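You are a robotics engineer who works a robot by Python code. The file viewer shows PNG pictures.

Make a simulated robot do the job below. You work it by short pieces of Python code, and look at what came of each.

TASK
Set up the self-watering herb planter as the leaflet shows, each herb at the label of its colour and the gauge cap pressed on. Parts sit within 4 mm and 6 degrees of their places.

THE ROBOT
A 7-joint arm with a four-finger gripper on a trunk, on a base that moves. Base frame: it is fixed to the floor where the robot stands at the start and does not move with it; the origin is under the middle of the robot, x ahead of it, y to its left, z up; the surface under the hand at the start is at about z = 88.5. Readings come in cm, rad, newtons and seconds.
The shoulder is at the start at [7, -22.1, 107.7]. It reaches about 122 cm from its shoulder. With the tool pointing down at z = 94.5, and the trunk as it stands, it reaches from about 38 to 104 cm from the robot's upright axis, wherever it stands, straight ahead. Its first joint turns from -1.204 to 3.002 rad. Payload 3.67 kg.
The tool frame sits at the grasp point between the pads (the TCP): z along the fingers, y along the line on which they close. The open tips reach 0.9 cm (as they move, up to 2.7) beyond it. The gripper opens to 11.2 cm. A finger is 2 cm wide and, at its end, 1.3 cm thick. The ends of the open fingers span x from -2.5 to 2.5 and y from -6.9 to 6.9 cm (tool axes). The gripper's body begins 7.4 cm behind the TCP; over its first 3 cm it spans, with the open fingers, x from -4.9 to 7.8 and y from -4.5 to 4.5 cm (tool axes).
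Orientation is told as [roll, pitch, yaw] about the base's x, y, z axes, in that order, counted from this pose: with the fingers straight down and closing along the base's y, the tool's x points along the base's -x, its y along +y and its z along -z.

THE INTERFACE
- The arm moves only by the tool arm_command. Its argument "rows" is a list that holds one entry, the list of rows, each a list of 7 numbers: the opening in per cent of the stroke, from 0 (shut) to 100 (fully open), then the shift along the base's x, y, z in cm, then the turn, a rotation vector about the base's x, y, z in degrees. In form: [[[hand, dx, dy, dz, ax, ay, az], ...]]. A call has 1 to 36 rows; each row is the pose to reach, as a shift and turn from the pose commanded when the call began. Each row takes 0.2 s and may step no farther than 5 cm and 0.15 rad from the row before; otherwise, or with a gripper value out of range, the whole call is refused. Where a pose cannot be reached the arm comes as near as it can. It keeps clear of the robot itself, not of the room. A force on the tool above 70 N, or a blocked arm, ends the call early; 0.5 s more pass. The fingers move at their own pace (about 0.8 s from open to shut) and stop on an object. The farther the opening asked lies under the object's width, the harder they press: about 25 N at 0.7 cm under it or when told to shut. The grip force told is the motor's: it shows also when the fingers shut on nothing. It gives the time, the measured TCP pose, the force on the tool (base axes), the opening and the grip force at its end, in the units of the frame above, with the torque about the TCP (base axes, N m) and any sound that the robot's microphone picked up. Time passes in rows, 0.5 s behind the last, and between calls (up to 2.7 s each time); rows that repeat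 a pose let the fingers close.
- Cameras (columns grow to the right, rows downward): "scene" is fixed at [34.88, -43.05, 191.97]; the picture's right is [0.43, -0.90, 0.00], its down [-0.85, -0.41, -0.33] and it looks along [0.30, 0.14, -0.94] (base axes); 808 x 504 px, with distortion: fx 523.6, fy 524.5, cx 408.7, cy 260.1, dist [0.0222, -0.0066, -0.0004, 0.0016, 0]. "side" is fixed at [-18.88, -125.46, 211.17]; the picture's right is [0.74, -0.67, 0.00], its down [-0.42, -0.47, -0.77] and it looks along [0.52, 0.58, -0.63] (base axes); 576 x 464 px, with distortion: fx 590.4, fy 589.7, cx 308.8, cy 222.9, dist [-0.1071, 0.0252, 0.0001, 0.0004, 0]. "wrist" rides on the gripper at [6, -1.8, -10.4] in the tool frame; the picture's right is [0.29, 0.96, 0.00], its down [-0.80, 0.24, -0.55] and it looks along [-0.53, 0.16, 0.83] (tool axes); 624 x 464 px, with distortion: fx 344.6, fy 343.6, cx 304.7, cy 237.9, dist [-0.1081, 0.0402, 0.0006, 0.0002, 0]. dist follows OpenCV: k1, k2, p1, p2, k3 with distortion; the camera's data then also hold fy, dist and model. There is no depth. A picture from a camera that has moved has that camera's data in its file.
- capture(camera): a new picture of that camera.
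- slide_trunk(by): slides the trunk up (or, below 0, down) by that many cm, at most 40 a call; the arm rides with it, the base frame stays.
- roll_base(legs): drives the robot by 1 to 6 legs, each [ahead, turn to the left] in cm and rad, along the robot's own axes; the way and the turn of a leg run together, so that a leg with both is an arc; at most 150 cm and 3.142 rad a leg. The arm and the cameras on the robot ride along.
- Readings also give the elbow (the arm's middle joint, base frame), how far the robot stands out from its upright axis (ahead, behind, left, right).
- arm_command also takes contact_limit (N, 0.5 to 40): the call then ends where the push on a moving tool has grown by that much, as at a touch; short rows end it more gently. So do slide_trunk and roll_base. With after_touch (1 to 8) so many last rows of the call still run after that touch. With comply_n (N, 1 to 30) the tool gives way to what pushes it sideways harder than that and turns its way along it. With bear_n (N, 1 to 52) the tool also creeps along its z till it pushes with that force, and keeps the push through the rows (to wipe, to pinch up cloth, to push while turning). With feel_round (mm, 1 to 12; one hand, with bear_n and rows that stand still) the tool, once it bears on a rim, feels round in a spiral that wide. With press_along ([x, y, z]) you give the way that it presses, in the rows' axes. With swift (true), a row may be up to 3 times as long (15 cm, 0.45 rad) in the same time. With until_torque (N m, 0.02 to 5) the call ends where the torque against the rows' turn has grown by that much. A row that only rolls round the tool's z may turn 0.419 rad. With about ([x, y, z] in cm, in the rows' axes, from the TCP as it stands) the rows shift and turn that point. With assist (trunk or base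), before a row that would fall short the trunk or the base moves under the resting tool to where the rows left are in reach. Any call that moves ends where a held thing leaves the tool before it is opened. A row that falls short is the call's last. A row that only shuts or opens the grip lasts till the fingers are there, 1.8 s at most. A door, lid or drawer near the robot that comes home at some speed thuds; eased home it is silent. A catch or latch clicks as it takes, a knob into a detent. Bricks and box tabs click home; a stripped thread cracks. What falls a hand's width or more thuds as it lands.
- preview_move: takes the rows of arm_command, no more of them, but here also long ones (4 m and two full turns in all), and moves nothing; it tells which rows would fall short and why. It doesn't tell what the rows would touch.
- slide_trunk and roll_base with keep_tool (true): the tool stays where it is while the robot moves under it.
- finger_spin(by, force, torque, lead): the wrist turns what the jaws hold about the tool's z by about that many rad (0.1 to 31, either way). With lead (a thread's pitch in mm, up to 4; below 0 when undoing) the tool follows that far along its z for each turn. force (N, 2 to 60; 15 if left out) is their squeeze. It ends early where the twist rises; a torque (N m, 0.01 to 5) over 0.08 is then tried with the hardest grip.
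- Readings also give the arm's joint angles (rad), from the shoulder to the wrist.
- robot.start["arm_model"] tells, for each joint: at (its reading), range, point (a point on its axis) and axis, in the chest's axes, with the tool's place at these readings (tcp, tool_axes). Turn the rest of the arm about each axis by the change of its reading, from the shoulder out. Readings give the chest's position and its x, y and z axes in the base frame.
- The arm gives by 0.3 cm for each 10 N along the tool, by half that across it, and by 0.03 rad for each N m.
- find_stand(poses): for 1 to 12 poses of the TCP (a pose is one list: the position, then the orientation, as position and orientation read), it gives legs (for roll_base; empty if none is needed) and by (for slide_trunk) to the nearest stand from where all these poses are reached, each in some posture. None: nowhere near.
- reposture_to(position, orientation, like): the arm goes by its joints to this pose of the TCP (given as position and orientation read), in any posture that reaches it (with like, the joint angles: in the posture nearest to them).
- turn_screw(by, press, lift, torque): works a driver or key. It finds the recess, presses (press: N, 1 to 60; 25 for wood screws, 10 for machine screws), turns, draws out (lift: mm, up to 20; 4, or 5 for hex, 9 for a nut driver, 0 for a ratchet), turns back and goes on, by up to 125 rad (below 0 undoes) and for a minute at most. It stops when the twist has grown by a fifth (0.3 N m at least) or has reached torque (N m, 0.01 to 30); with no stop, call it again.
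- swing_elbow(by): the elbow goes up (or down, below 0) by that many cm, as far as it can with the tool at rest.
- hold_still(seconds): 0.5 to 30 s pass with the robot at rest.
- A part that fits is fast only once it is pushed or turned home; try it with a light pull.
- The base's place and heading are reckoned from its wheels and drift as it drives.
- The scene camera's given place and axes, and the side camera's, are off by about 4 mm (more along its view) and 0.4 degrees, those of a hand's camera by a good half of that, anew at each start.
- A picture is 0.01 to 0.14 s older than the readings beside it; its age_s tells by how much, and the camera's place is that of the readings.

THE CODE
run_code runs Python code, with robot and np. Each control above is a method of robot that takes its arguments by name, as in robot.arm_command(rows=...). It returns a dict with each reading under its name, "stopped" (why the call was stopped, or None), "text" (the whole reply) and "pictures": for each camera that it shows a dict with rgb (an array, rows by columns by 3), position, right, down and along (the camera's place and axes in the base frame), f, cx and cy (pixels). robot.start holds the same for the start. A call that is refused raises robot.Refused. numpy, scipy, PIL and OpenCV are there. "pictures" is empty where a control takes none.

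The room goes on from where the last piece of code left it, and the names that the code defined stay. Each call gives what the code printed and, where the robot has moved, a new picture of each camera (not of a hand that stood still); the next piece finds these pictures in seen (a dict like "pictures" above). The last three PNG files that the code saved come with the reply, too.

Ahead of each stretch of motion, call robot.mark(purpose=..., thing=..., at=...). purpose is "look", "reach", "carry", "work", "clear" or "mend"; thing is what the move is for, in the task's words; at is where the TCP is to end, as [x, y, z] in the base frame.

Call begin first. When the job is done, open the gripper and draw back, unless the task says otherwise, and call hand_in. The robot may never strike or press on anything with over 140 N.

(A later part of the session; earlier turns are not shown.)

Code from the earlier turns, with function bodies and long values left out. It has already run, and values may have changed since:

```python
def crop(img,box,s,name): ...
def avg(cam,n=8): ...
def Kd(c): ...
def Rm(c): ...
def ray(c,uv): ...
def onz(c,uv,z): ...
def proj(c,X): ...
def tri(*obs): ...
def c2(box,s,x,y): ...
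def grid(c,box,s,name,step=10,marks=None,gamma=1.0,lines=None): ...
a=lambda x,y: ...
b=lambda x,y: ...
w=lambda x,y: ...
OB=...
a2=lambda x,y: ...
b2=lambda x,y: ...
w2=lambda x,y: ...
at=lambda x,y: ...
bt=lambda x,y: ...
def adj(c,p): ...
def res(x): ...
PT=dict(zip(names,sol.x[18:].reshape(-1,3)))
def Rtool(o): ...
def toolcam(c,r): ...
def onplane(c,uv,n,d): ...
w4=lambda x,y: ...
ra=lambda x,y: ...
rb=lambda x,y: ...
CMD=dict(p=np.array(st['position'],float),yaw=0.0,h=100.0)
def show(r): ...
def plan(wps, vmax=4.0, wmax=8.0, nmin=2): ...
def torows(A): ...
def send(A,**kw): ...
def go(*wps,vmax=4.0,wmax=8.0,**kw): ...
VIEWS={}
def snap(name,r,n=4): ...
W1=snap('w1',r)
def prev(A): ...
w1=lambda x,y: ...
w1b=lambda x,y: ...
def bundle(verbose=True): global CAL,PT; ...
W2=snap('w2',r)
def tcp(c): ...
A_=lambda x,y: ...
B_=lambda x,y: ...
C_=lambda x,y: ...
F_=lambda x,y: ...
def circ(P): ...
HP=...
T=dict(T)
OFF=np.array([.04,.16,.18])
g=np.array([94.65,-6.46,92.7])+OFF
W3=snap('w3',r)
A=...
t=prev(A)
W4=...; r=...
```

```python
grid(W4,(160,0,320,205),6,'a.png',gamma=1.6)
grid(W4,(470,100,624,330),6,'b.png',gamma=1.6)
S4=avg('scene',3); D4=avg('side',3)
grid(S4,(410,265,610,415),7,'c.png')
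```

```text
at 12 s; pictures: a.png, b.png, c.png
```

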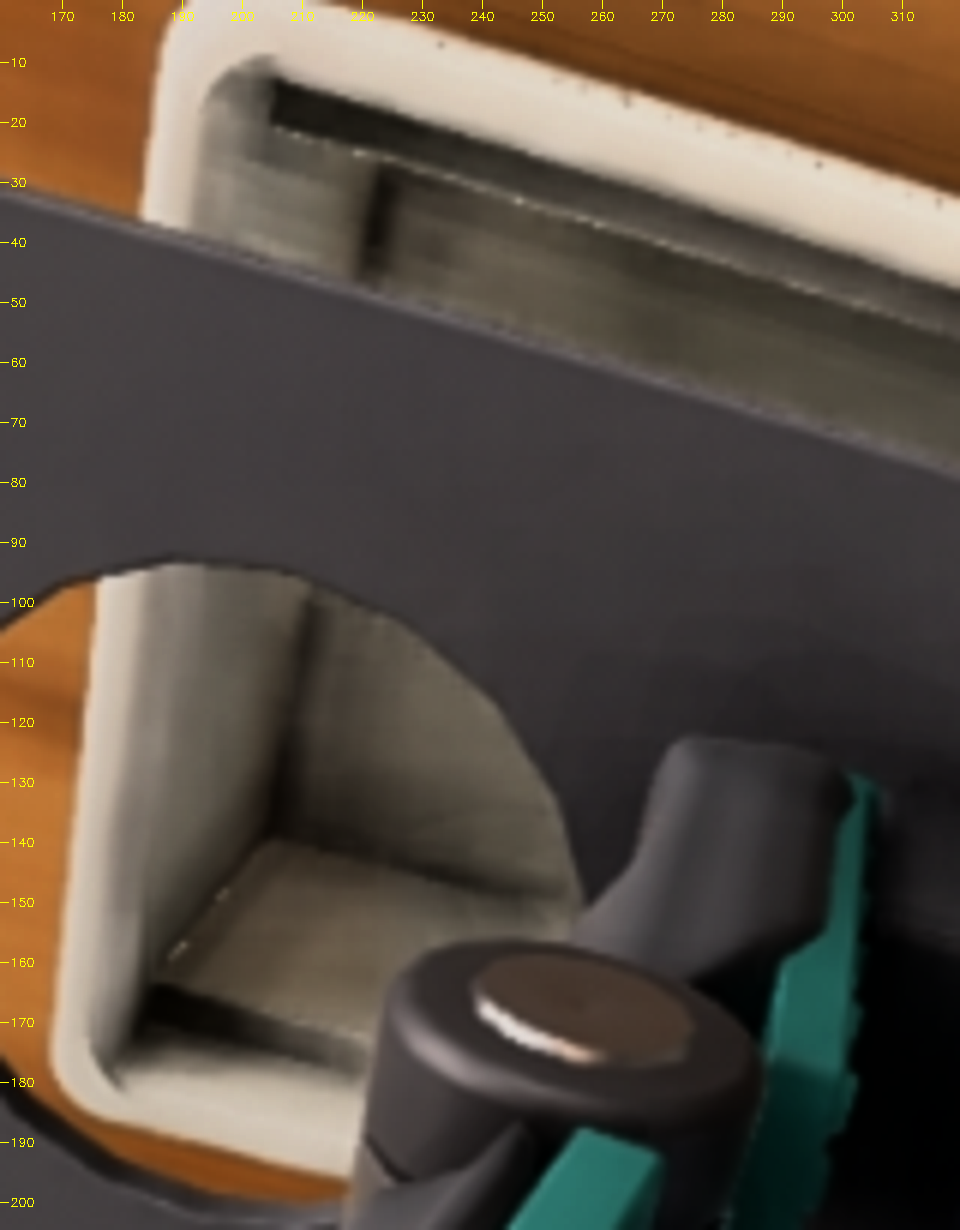

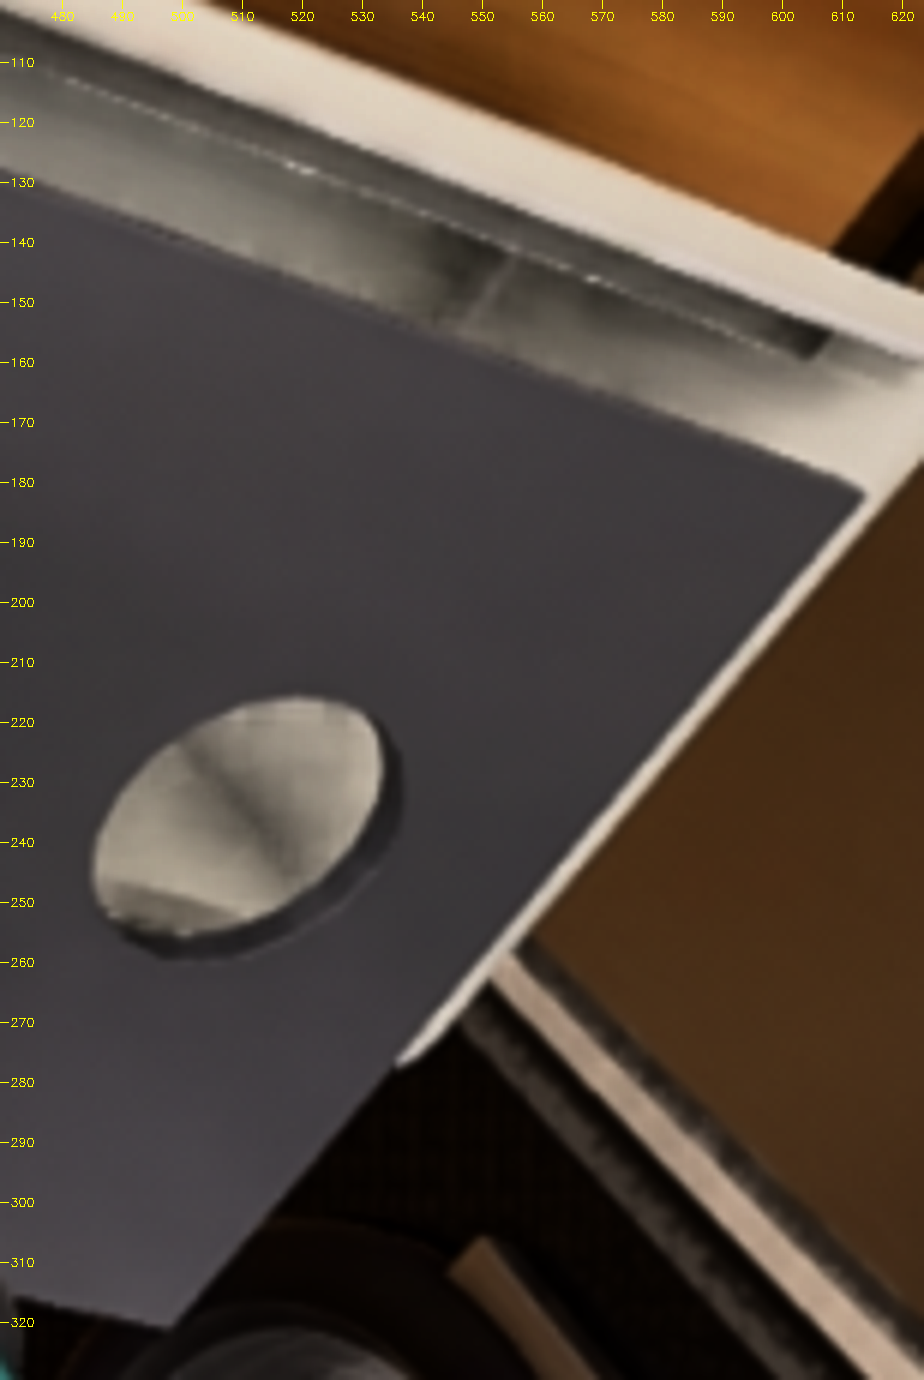

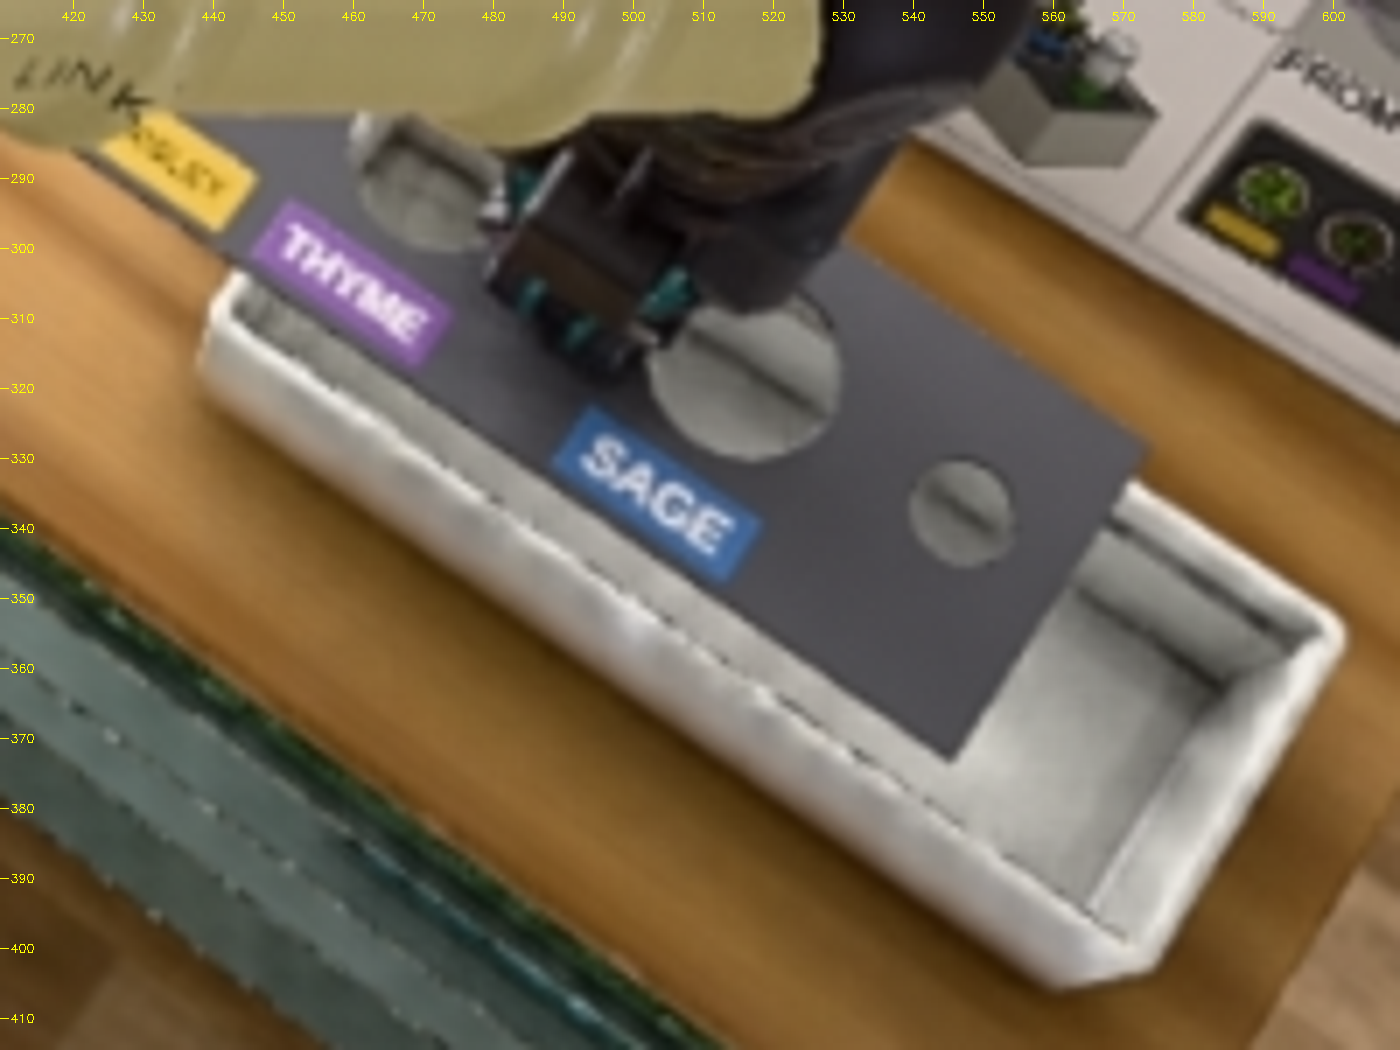

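```python
a=lambda x,y:c2((160,0),6,x,y); b=lambda x,y:c2((470,100),6,x,y); s4=lambda x,y:c2((410,265),7,x,y)
def u2(yaw): t=np.radians(yaw); return np.array([[np.cos(t),np.sin(t)],[-np.sin(t),np.cos(t)]])
E={'far':[a(340,2),a(640,98),a(955,194),b(210,2),b(830,255),b(920,290)],'left':[a(160,70),a(141,215),a(97,580),a(50,1050)],'near':[a(130,1122),a(350,1178)],'right':[b(920,465),b(700,725),b(515,945),b(450,1025)],
 'ledge':[a(275,128),a(665,245),b(70,80),b(810,361)],'ledge_in':[a(275,80),a(955,288),b(5,10),b(832,332)],'ledgeN':[a(155,982),a(368,1040)]}
for z in(96.2,96.6):
    print(z)
    for k,v in E.items():
        Q=onz(W4,v,z if 'ledge' not in k or k=='ledge_in' else z-1.2); print(k,((Q[:,:2]-[61.3,-53.4])@u2(-9.8).T).tolist().__repr__()[:0],np.round((Q[:,:2]-[61.3,-53.4])@u2(-9.8).T,2).tolist())
# deck in the hand
p4,o4=tcp(W4); R4=Rm(W4).T@Rm(T)
dk={'nearL':b(866,494),'farL':b(173,1330),'gh':b(248,829),'e1':F_(112,2),'e2':a(955,478),'lab':F_(2,420)}
for k,v in dk.items(): print(k,onplane(T,v,(0,0,1),3.13))
for k,v in {'nearL':s4(1153,441),'farL':s4(951,764),'gh':s4(962,513)}.items():
    X=p4+R4@onplane(T,dk[k],(0,0,1),3.13); print(k,X,proj(adj(S4,CAL[0]),X)-v,proj(S4,X)-v)
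for n in('t_farL','t_nearL','t_nearR','t_farR'): print(n,PT[n],(PT[n][:2]-[61.3,-53.4])@u2(-9.8).T)
```

```text
96.2
far  [[5.74, 13.19], [5.74, 10.57], [5.8, 7.75], [5.85, -3.7], [5.82, -11.71], [5.82, -12.96]]
left  [[4.83, 14.6], [3.65, 14.61], [0.38, 14.61], [-4.68, 14.58]]
near  [[-5.3, 13.64], [-5.29, 11.18]]
right  [[4.2, -14.57], [0.61, -14.56], [-2.88, -14.54], [-4.26, -14.57]]
ledge  [[4.56, 13.86], [4.59, 10.16], [4.65, -3.42], [4.72, -13.62]]
ledge_in  [[5.01, 13.63], [5.08, 7.52], [5.12, -1.78], [5.14, -12.38]]
ledgeN  [[-4.15, 13.85], [-4.17, 11.41]]
96.6
far  [[5.75, 13.1], [5.74, 10.53], [5.8, 7.77], [5.85, -3.46], [5.82, -11.31], [5.82, -12.54]]
left  [[4.85, 14.48], [3.7, 14.49], [0.49, 14.5], [-4.47, 14.46]]
near  [[-5.08, 13.54], [-5.07, 11.13]]
right  [[4.24, -14.12], [0.71, -14.11], [-2.7, -14.09], [-4.05, -14.12]]
ledge  [[4.59, 13.76], [4.62, 10.13], [4.68, -3.2], [4.74, -13.21]]
ledge_in  [[5.03, 13.53], [5.1, 7.54], [5.13, -1.57], [5.16, -11.97]]
ledgeN  [[-3.96, 13.75], [-3.98, 11.36]]
nearL [ 4.32 13.3   3.13]
farL [-5.01 13.39  3.13]
gh [ 0.28 10.43  3.13]
e1 [  4.25 -10.12   3.13]
e2 [ 4.24 -0.74  3.13]
lab [ -5.24 -13.56   3.13]
nearL [ 64.65 -60.55 103.16] [-1.22 -2.72] [ 1.86 -0.31]
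farL [ 55.43 -59.08 103.1 ] [ 0.19 -4.02] [ 3.47 -1.11]
gh [ 61.14 -57.05 103.14] [-0.42 -3.79] [ 2.56 -1.16]
t_farL [ 68.99 -40.16  96.55] [ 5.32 14.36]
t_nearL [ 58.6  -38.22  96.14] [-5.24 14.5 ]
t_nearR [ 53.53 -66.76  96.6 ] [ -5.38 -14.49]
t_farR [ 64.14 -68.55  96.55] [  5.38 -14.45]
at 12 s; pictures: none, as the robot has not moved
```

```python
OFF=np.array([.02,.2,.2])
g=np.array([62.0,-53.55,101.4])+OFF
r=go((g[0]+.05,g[1]+.4,103.5,-189.75,0),(*g,-189.75,0),vmax=2.2)
W5=snap('w5',r); print(tcp(W5)); S5=avg('scene',3); D5=avg('side',3)
grid(W5,(0,0,624,400),2,'a.png',step=50)
grid(S5,(430,265,620,415),7,'b.png')
grid(D5,(295,245,415,370),9,'c.png')
```

```text
pos [61.91, -53.47, 101.51] ori [  0.     0.23 170.28] F [0.0, 0.4, -0.7] T [-0.01, -0.02, -0.01] w 1.21 gf 24.9 q [2.553, -0.08, -0.756, 1.874, 0.564, -0.937, 2.316] stop None | cmd [ 62.02 -53.35 101.6 ] -189.75
  > joints allow a turn about the tool's z of: [1.047, -6.283]
w5 cam in tool [  6.22  -1.76 -10.19]
(array([ 62.12, -53.56, 101.3 ]), array([ -0.  ,   0.2 , 170.38]))
at 14 s; pictures: scene, wrist, side, a.png, b.png, c.png
```

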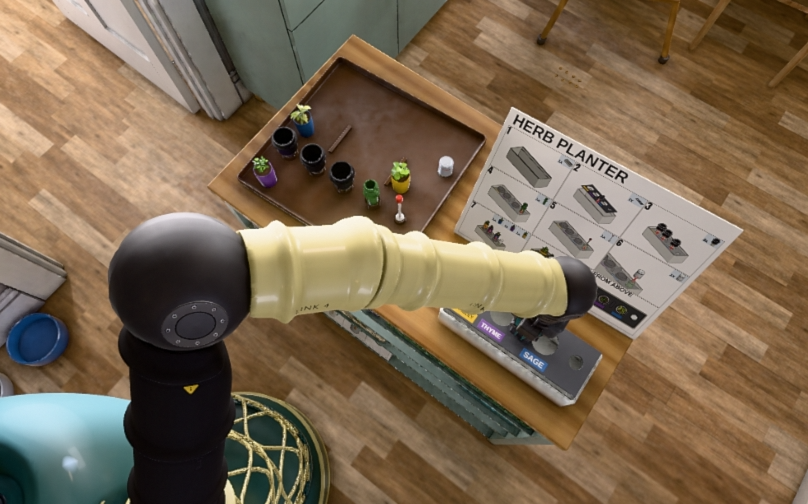

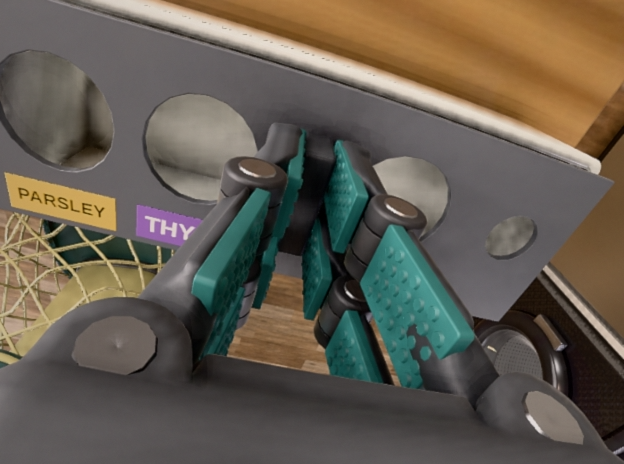

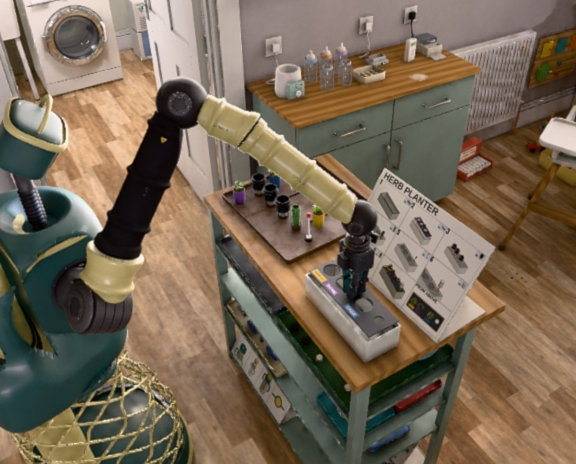

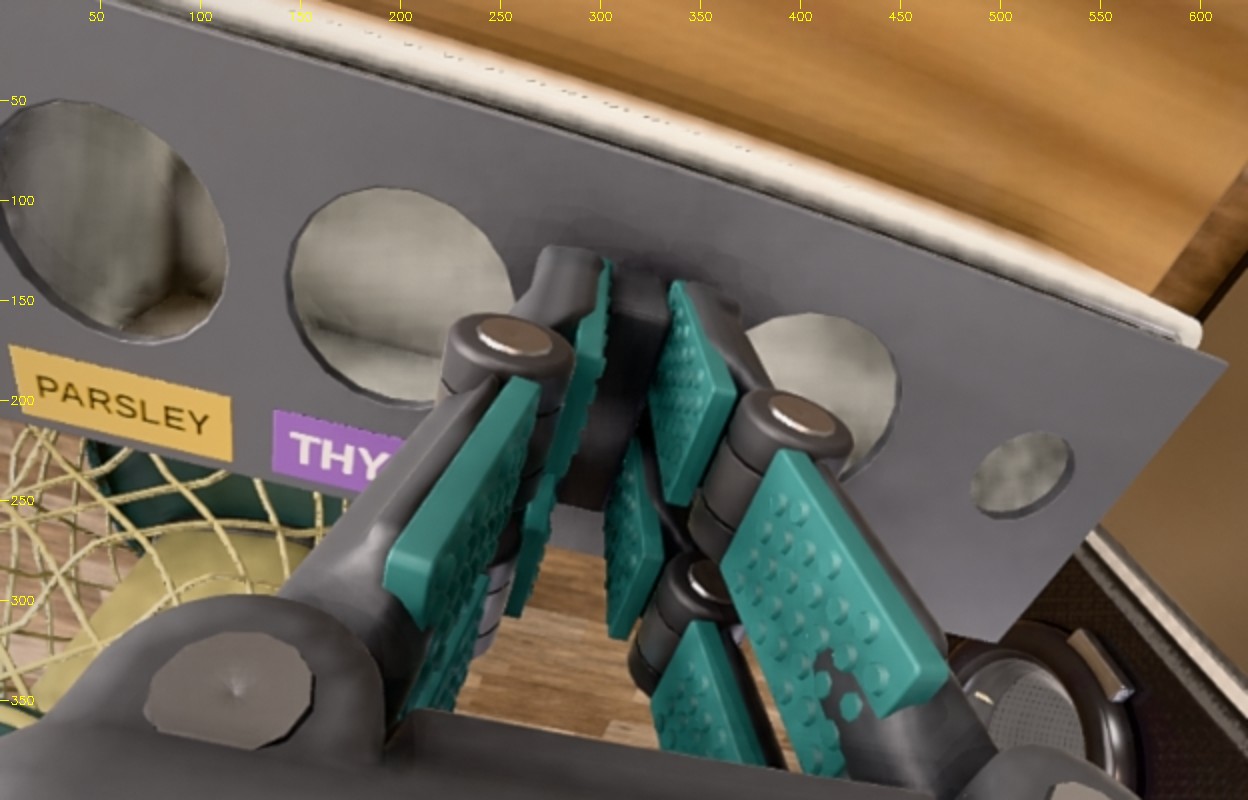

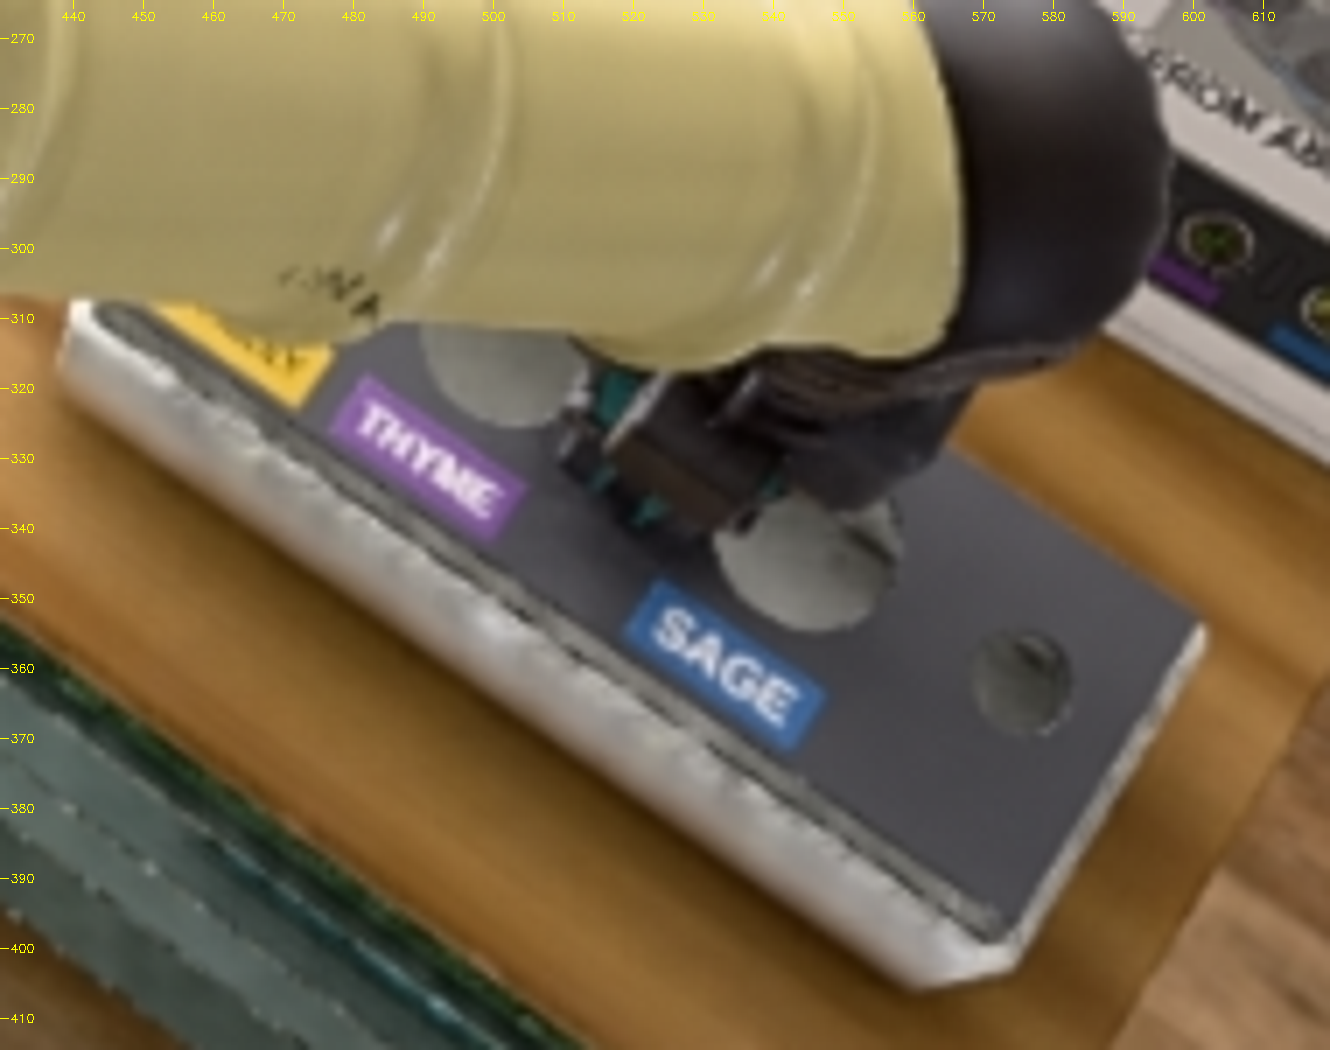

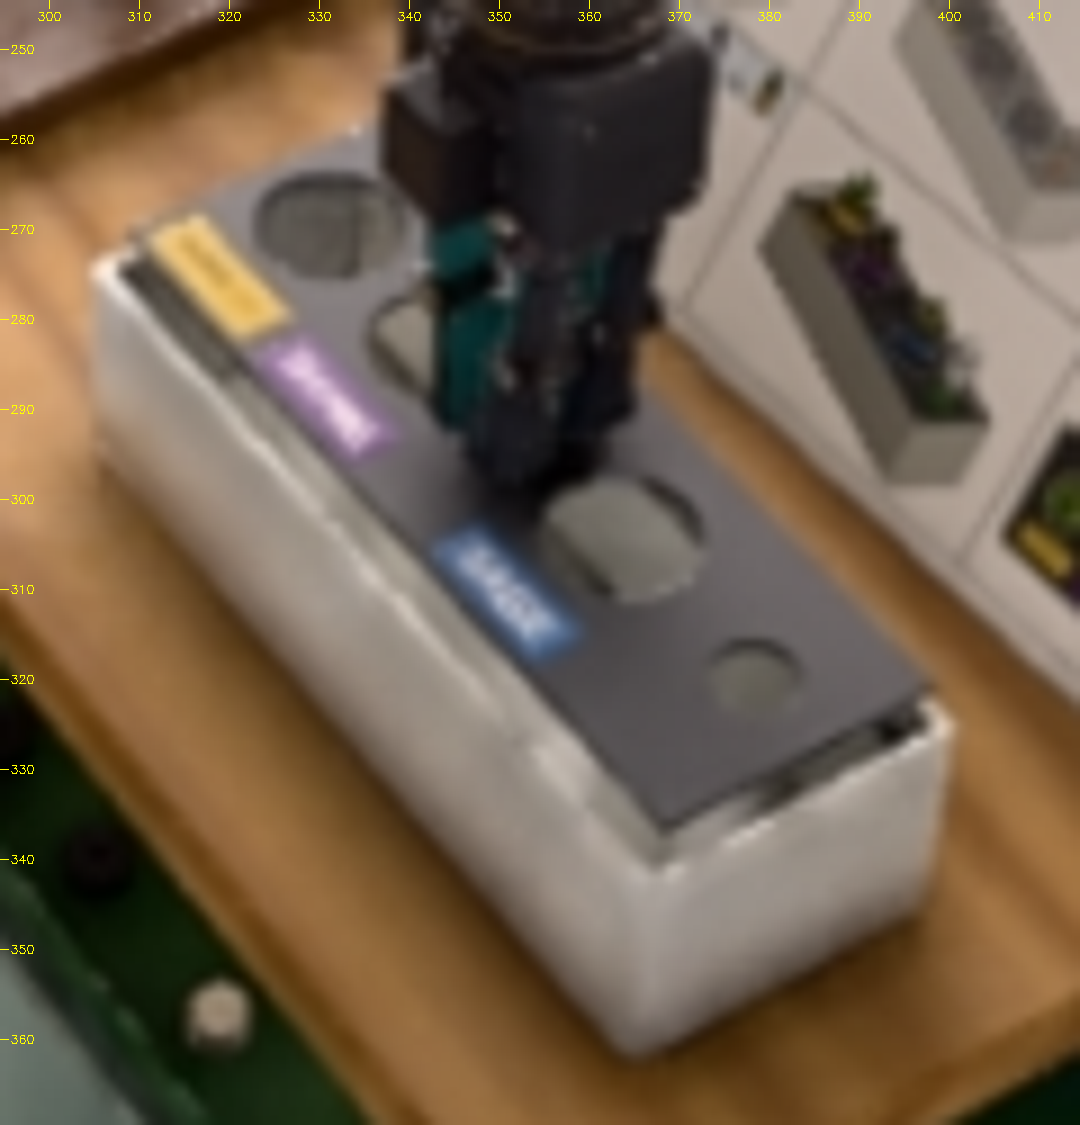

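```python
grid(W5,(530,120,624,200),12,'a.png',gamma=1.6)
f5={'far':[F_(250,2),F_(700,125),F_(1000,236),F_(1160,303)],'in':[F_(700,168)],'right':[F_(1201,338)]}
for z in(96.0,96.3,96.6):
    print(z,{k:np.round((onz(W5,v,z)[:,:2]-[61.3,-53.4])@u2(-9.8).T,2).tolist() for k,v in f5.items()})
p5,o5=tcp(W5); R5=Rm(W5).T@Rm(T)
for zz in(3.13,3.3):
  for k,v in dk.items():
    X=p5+R5@onplane(T,v,(0,0,1),zz); print(zz,k,X,(X[:2]-[61.3,-53.4])@u2(-9.8).T)
```

```text
96.0 {'far': [[5.52, 8.79], [5.84, -0.46], [5.82, -7.89], [5.73, -12.74]], 'in': [[5.03, -0.76]], 'right': [[5.31, -14.46]]}
96.3 {'far': [[5.55, 8.66], [5.86, -0.42], [5.84, -7.7], [5.75, -12.46]], 'in': [[5.06, -0.72]], 'right': [[5.34, -14.15]]}
96.6 {'far': [[5.57, 8.52], [5.88, -0.38], [5.86, -7.52], [5.77, -12.19]], 'in': [[5.1, -0.67]], 'right': [[5.37, -13.84]]}
3.13 nearL [ 64.17 -67.4   98.18] [  5.21 -13.3 ]
3.13 farL [ 54.95 -65.92  98.15] [ -4.12 -13.42]
3.13 gh [ 60.66 -63.89  98.17] [  1.15 -10.45]
3.13 e1 [ 68.01 -44.29  98.18] [ 5.07 10.12]
3.13 e2 [ 66.44 -53.54  98.18] [5.08 0.74]
3.13 lab [ 59.23 -39.31  98.15] [-4.43 13.53]
3.3 nearL [ 64.11 -67.58  98.01] [  5.19 -13.49]
3.3 farL [ 54.79 -66.09  97.98] [ -4.26 -13.61]
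3.3 gh [ 60.56 -64.03  98.  ] [  1.08 -10.6 ]
3.3 e1 [ 68.01 -44.19  98.01] [ 5.04 10.22]
3.3 e2 [ 66.41 -53.55  98.01] [5.06 0.72]
3.3 lab [ 59.12 -39.14  97.98] [-4.57 13.68]
at 14 s; pictures: a.png
```

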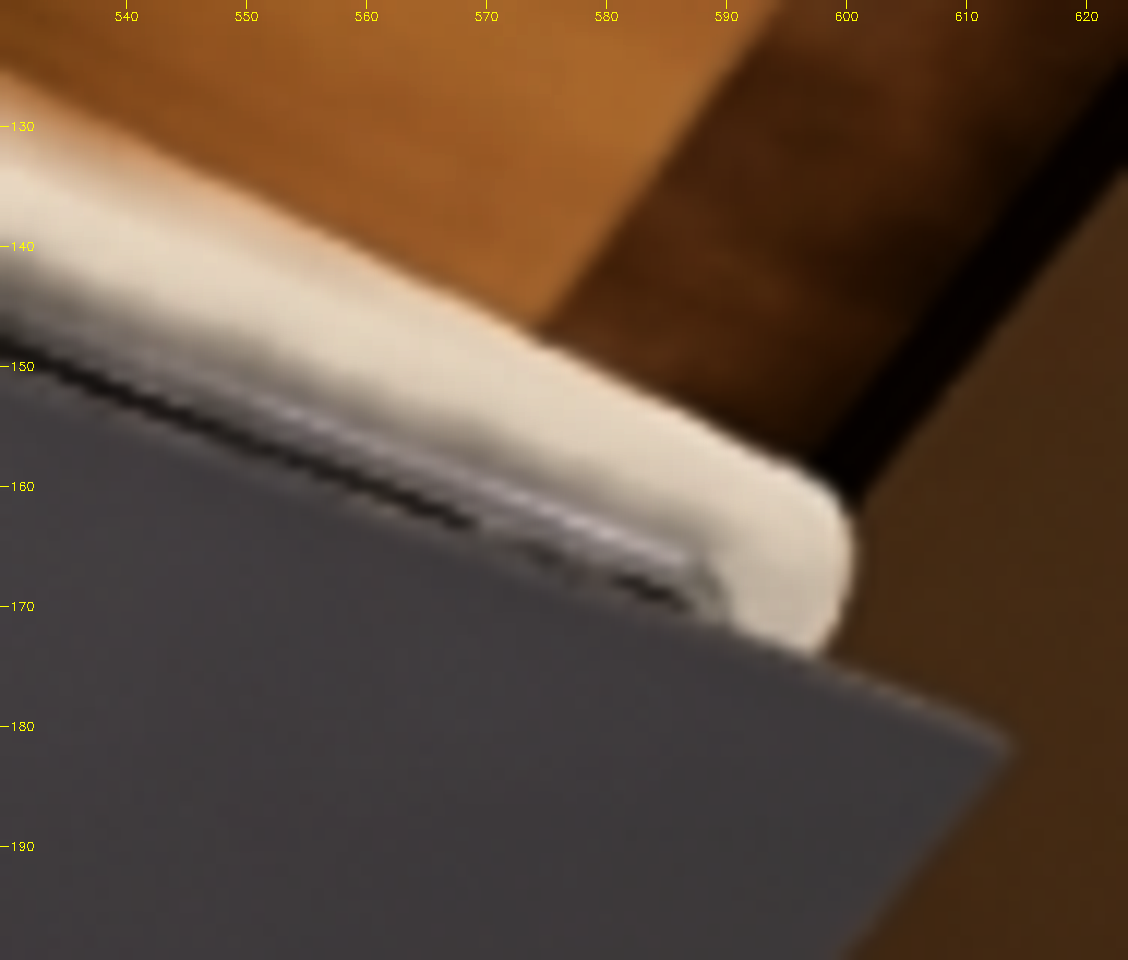

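```python
x,y=CMD['p'][0]-.12,CMD['p'][1]+.02
A=[[x,y,z,-189.75,0] for z in (101.1,100.6,100.1,99.7,99.3,99.0,98.7,98.4,98.1,97.8)]
r=send(A,contact_limit=5)
W6=snap('w6',r); print(tcp(W6)); S6=avg('scene',3); D6=avg('side',3)
grid(W6,(0,0,624,400),2,'a.png',step=50)
grid(S6,(430,265,620,415),7,'b.png')
grid(D6,(295,245,415,370),9,'c.png')
```

```text
pos [61.97, -53.46, 98.69] ori [  0.06   0.   170.23] F [-0.2, 0.2, -1.4] T [-0.02, 0.03, -0.01] w 1.21 gf 25.1 q [2.525, -0.065, -0.74, 1.892, 0.583, -0.892, 2.304] stop stopped in row 9: the force on the tool changed by as much as was asked; the commanded pose now lies on the row's line, as far along as the tool got | cmd [ 61.97 -53.46  98.69] -189.77423906663242
  > joints allow a turn about the tool's z of: [1.047, -6.283]
  > stopped in row 9: the force on the tool changed by as much as was asked; the commanded pose now lies on the row's line, as far along as the tool got
w6 cam in tool [  6.11  -1.75 -10.19]
(array([ 62.08, -53.53,  98.48]), array([  0.03,   0.03, 170.29]))
at 16 s; pictures: scene, wrist, side, a.png, b.png, c.png
```

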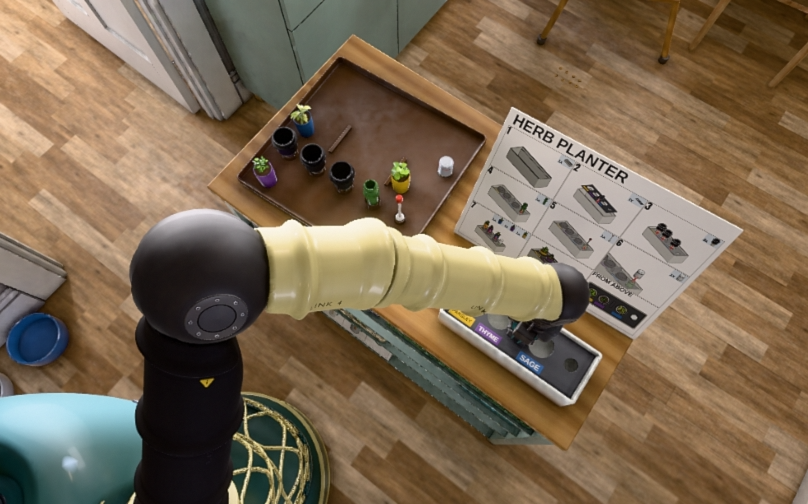

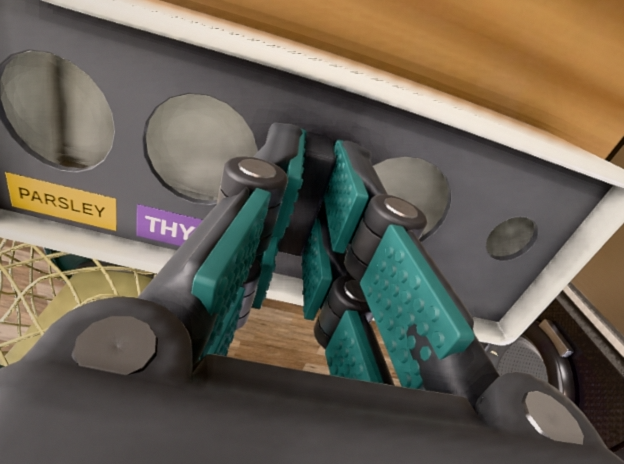

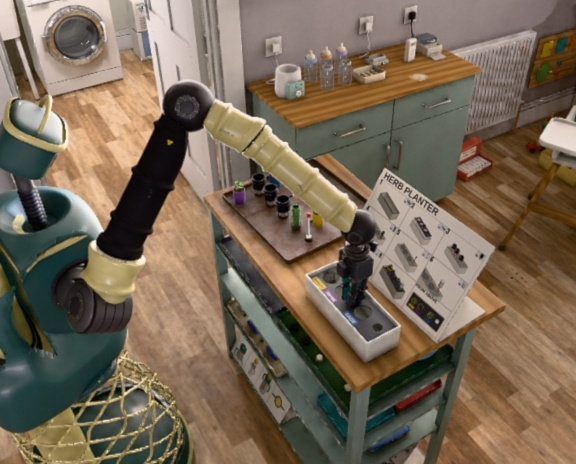

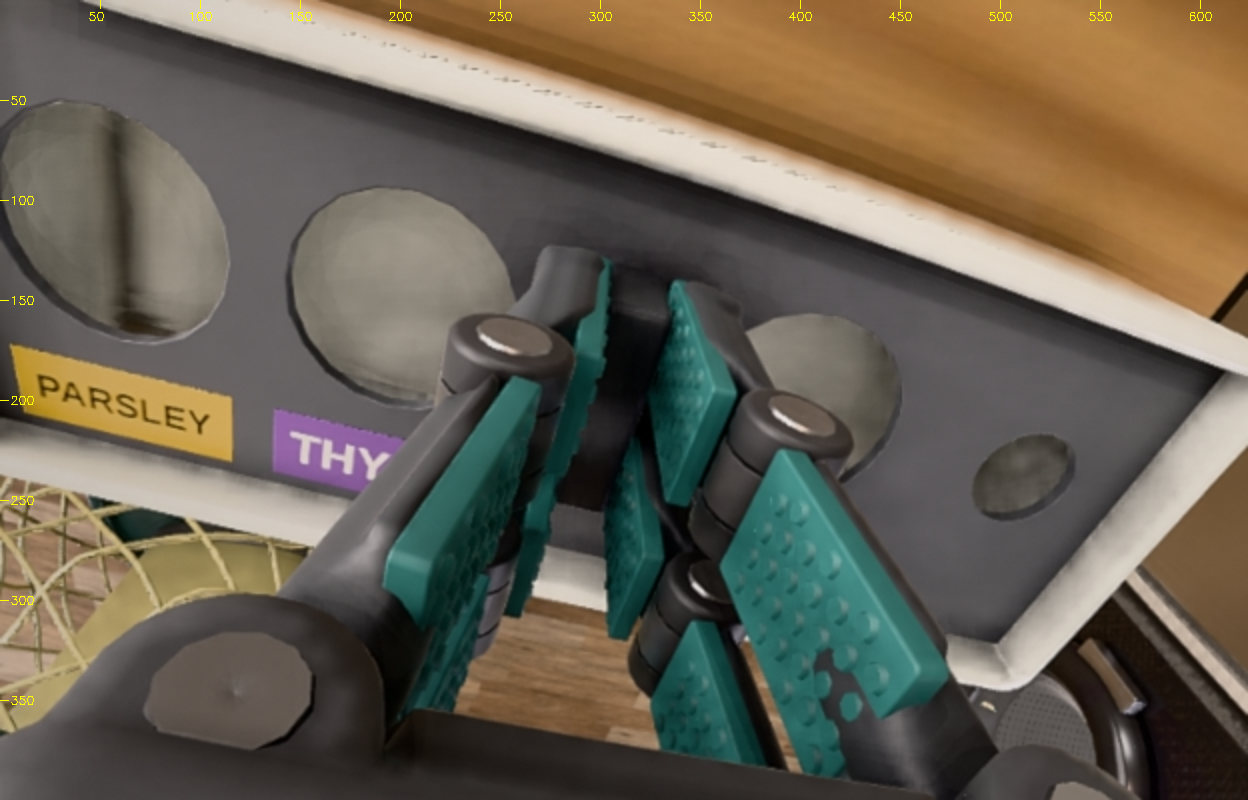

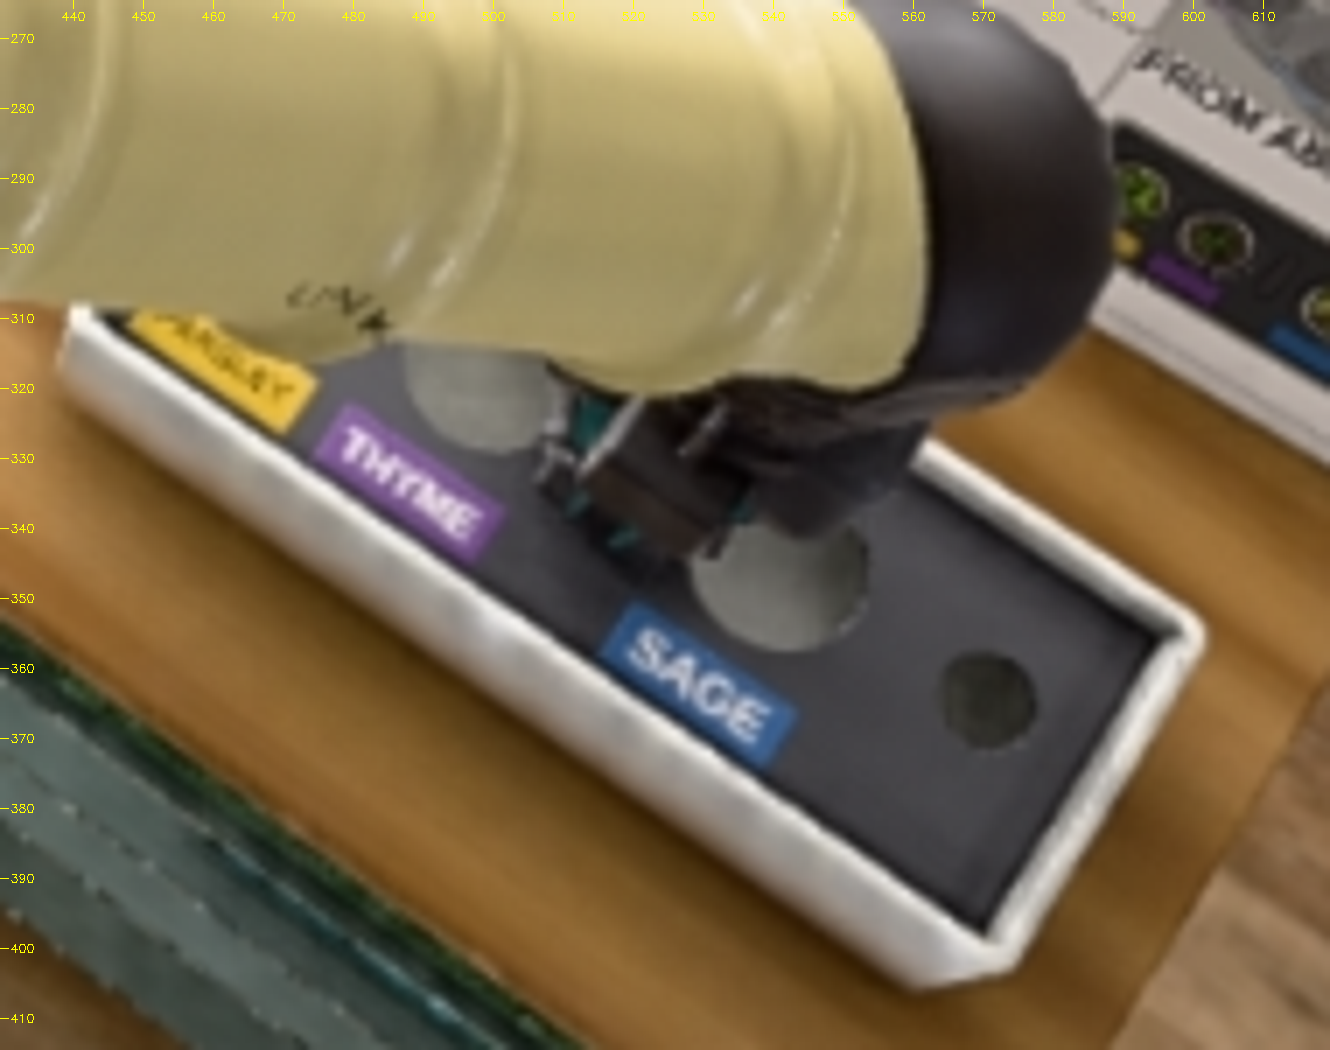

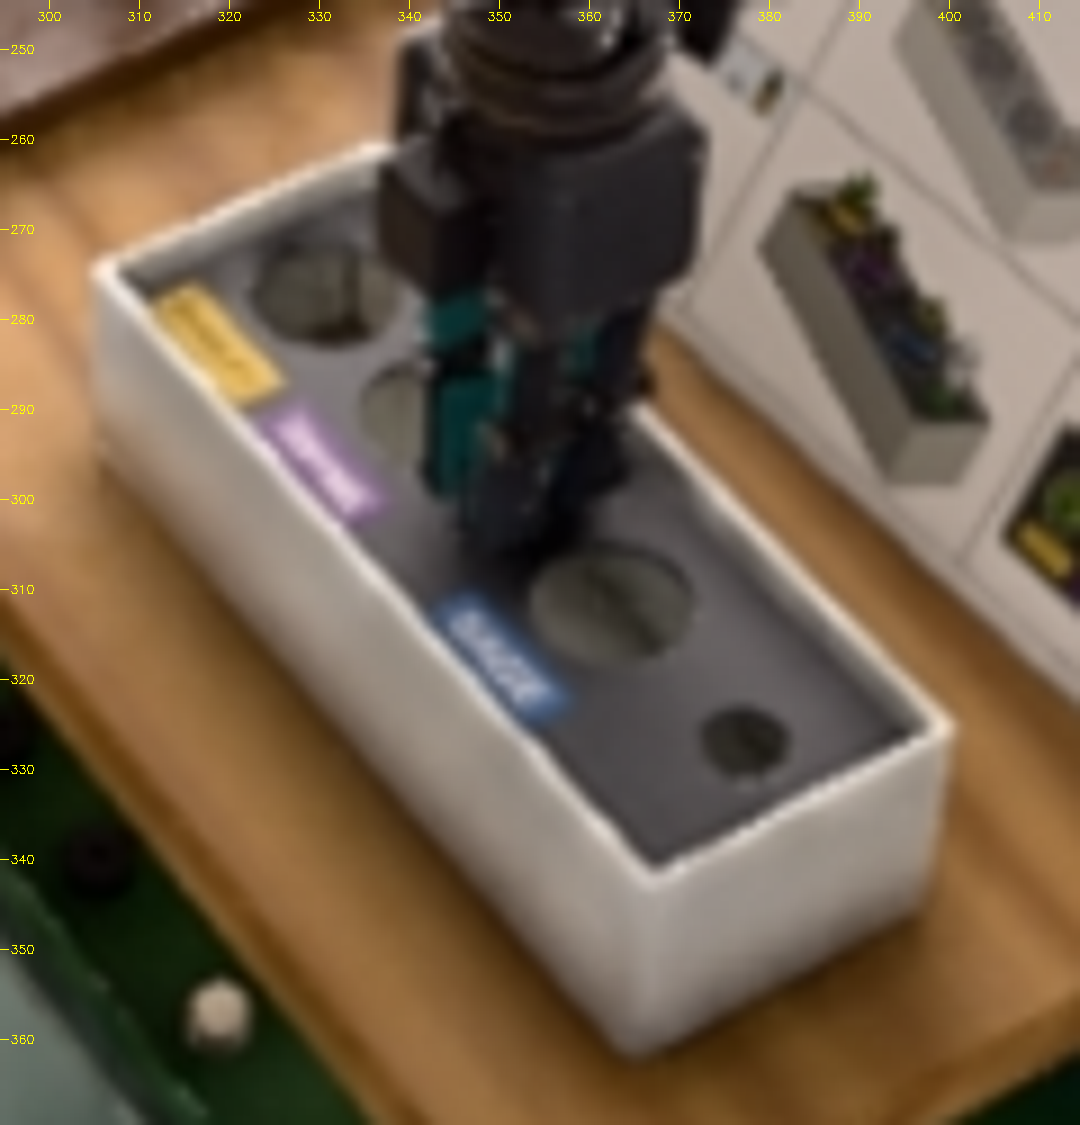

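```python
CMD['p']=np.array([x,y,98.68]); CMD['yaw']=-189.75
robot.mark(purpose='clear',thing='planter deck',at=[62,-53.3,104])
r=send([[*CMD['p'],-189.75,28],[x,y,99.6,-189.75,30],[x,y,101.4,-189.75,32],[x+.1,y+.4,103.5,-188,35]])
robot.mark(purpose='reach',thing='first wick cup',at=[76.25,-7.6,97.9])
A=plan([(64,-44,107,-165,45),(72,-22,107.5,-118,60),(76.2,-8.2,104.5,-97,64)],vmax=4.2)
t=prev(A); print(len(A),t)
if 'every row' in t:
    r=send(A); W7=snap('w7',r); print(tcp(W7)); S7=avg('scene',3); D7=avg('side',3)
    grid(W7,(0,0,624,400),2,'a.png',step=50,gamma=.7)
```

```text
pos [61.94, -53.0, 103.43] ori [ -0.06   0.11 172.12] F [1.2, 0.3, -0.1] T [0.02, 0.01, -0.03] w 3.91 gf 0.0 q [2.576, -0.096, -0.763, 1.868, 0.548, -0.972, 2.3] stop None | cmd [ 62.   -52.93 103.5 ] -188.0
  > joints allow a turn about the tool's z of: [1.047, -6.283]
15 every row is in reach
pos [76.16, -8.28, 104.4] ori [ -0.06   0.   -97.23] F [-0.4, 0.0, -0.3] T [0.02, -0.02, 0.01] w 7.1 gf 0.1 q [2.642, -0.199, 0.075, 1.656, 0.168, -0.974, 1.765] stop None | cmd [ 76.2  -8.2 104.5] -96.99999999999999
  > joints allow a turn about the tool's z of: [0.175, -5.76]
w7 cam in tool [  6.22  -1.72 -10.33]
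(array([ 76.27,  -8.06, 104.33]), array([ -0.08,   0.02, -97.17]))
at 21 s; pictures: scene, wrist, side, a.png
```

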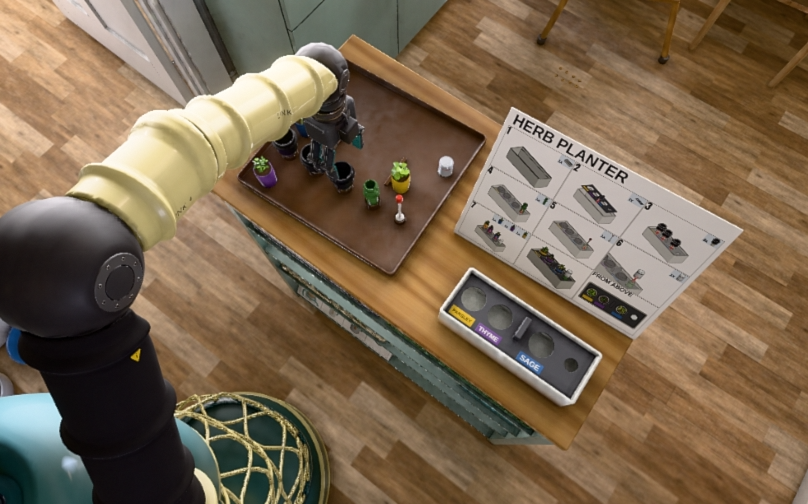

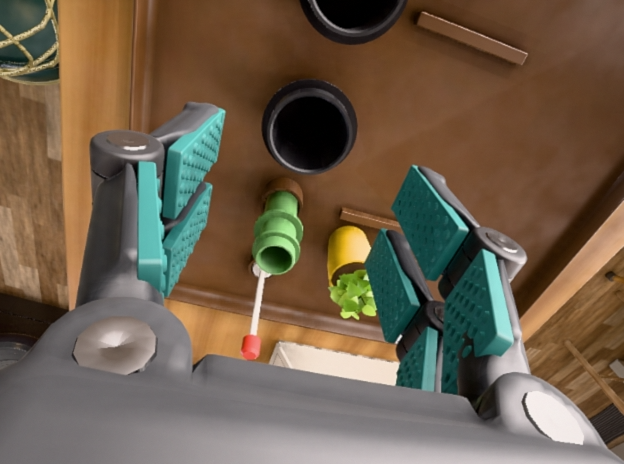

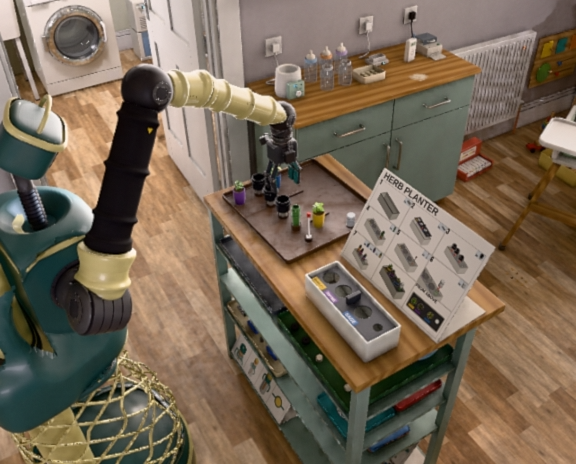

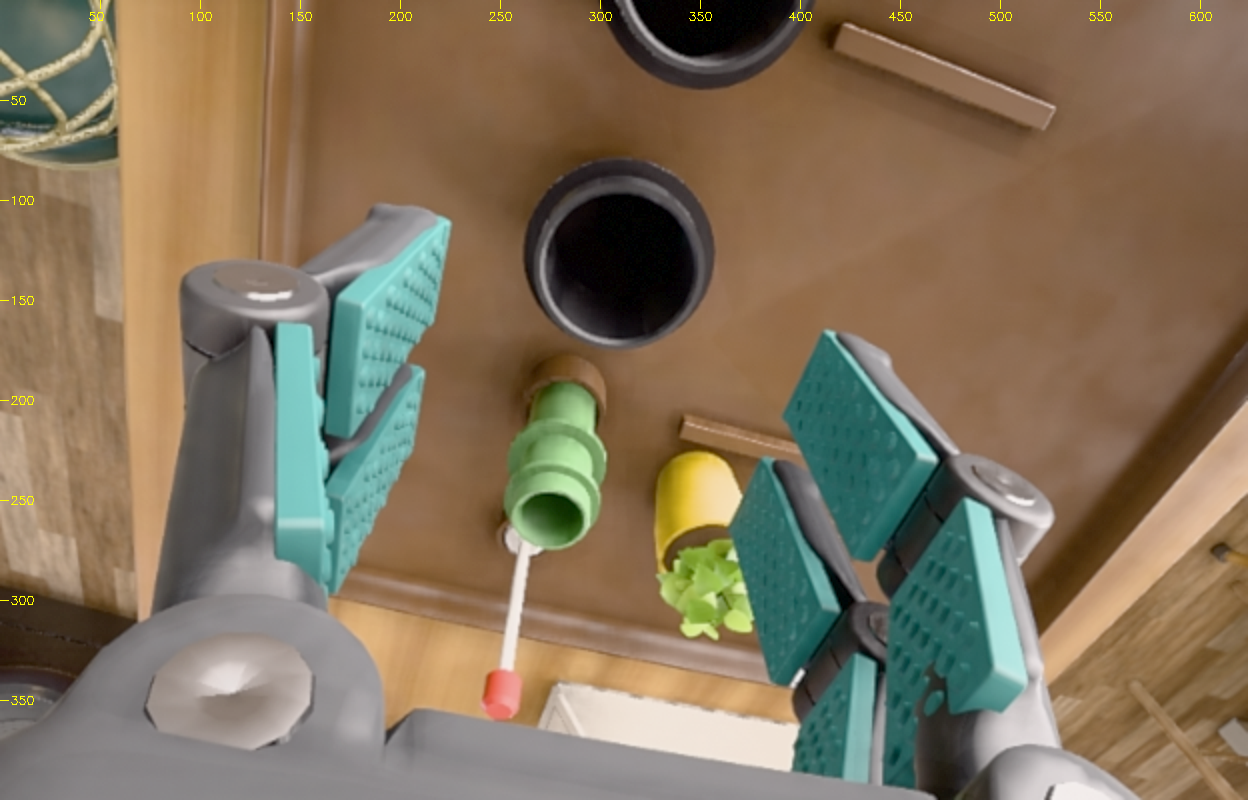

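```python
grid(W7,(235,70,385,370),5,'a.png',gamma=.6)
grid(W1,(325,0,555,120),6,'b.png',gamma=.5)
grid(W1,(0,70,70,150),12,'c.png',gamma=1.2)
```

```text
at 21 s; pictures: a.png, b.png, c.png
```

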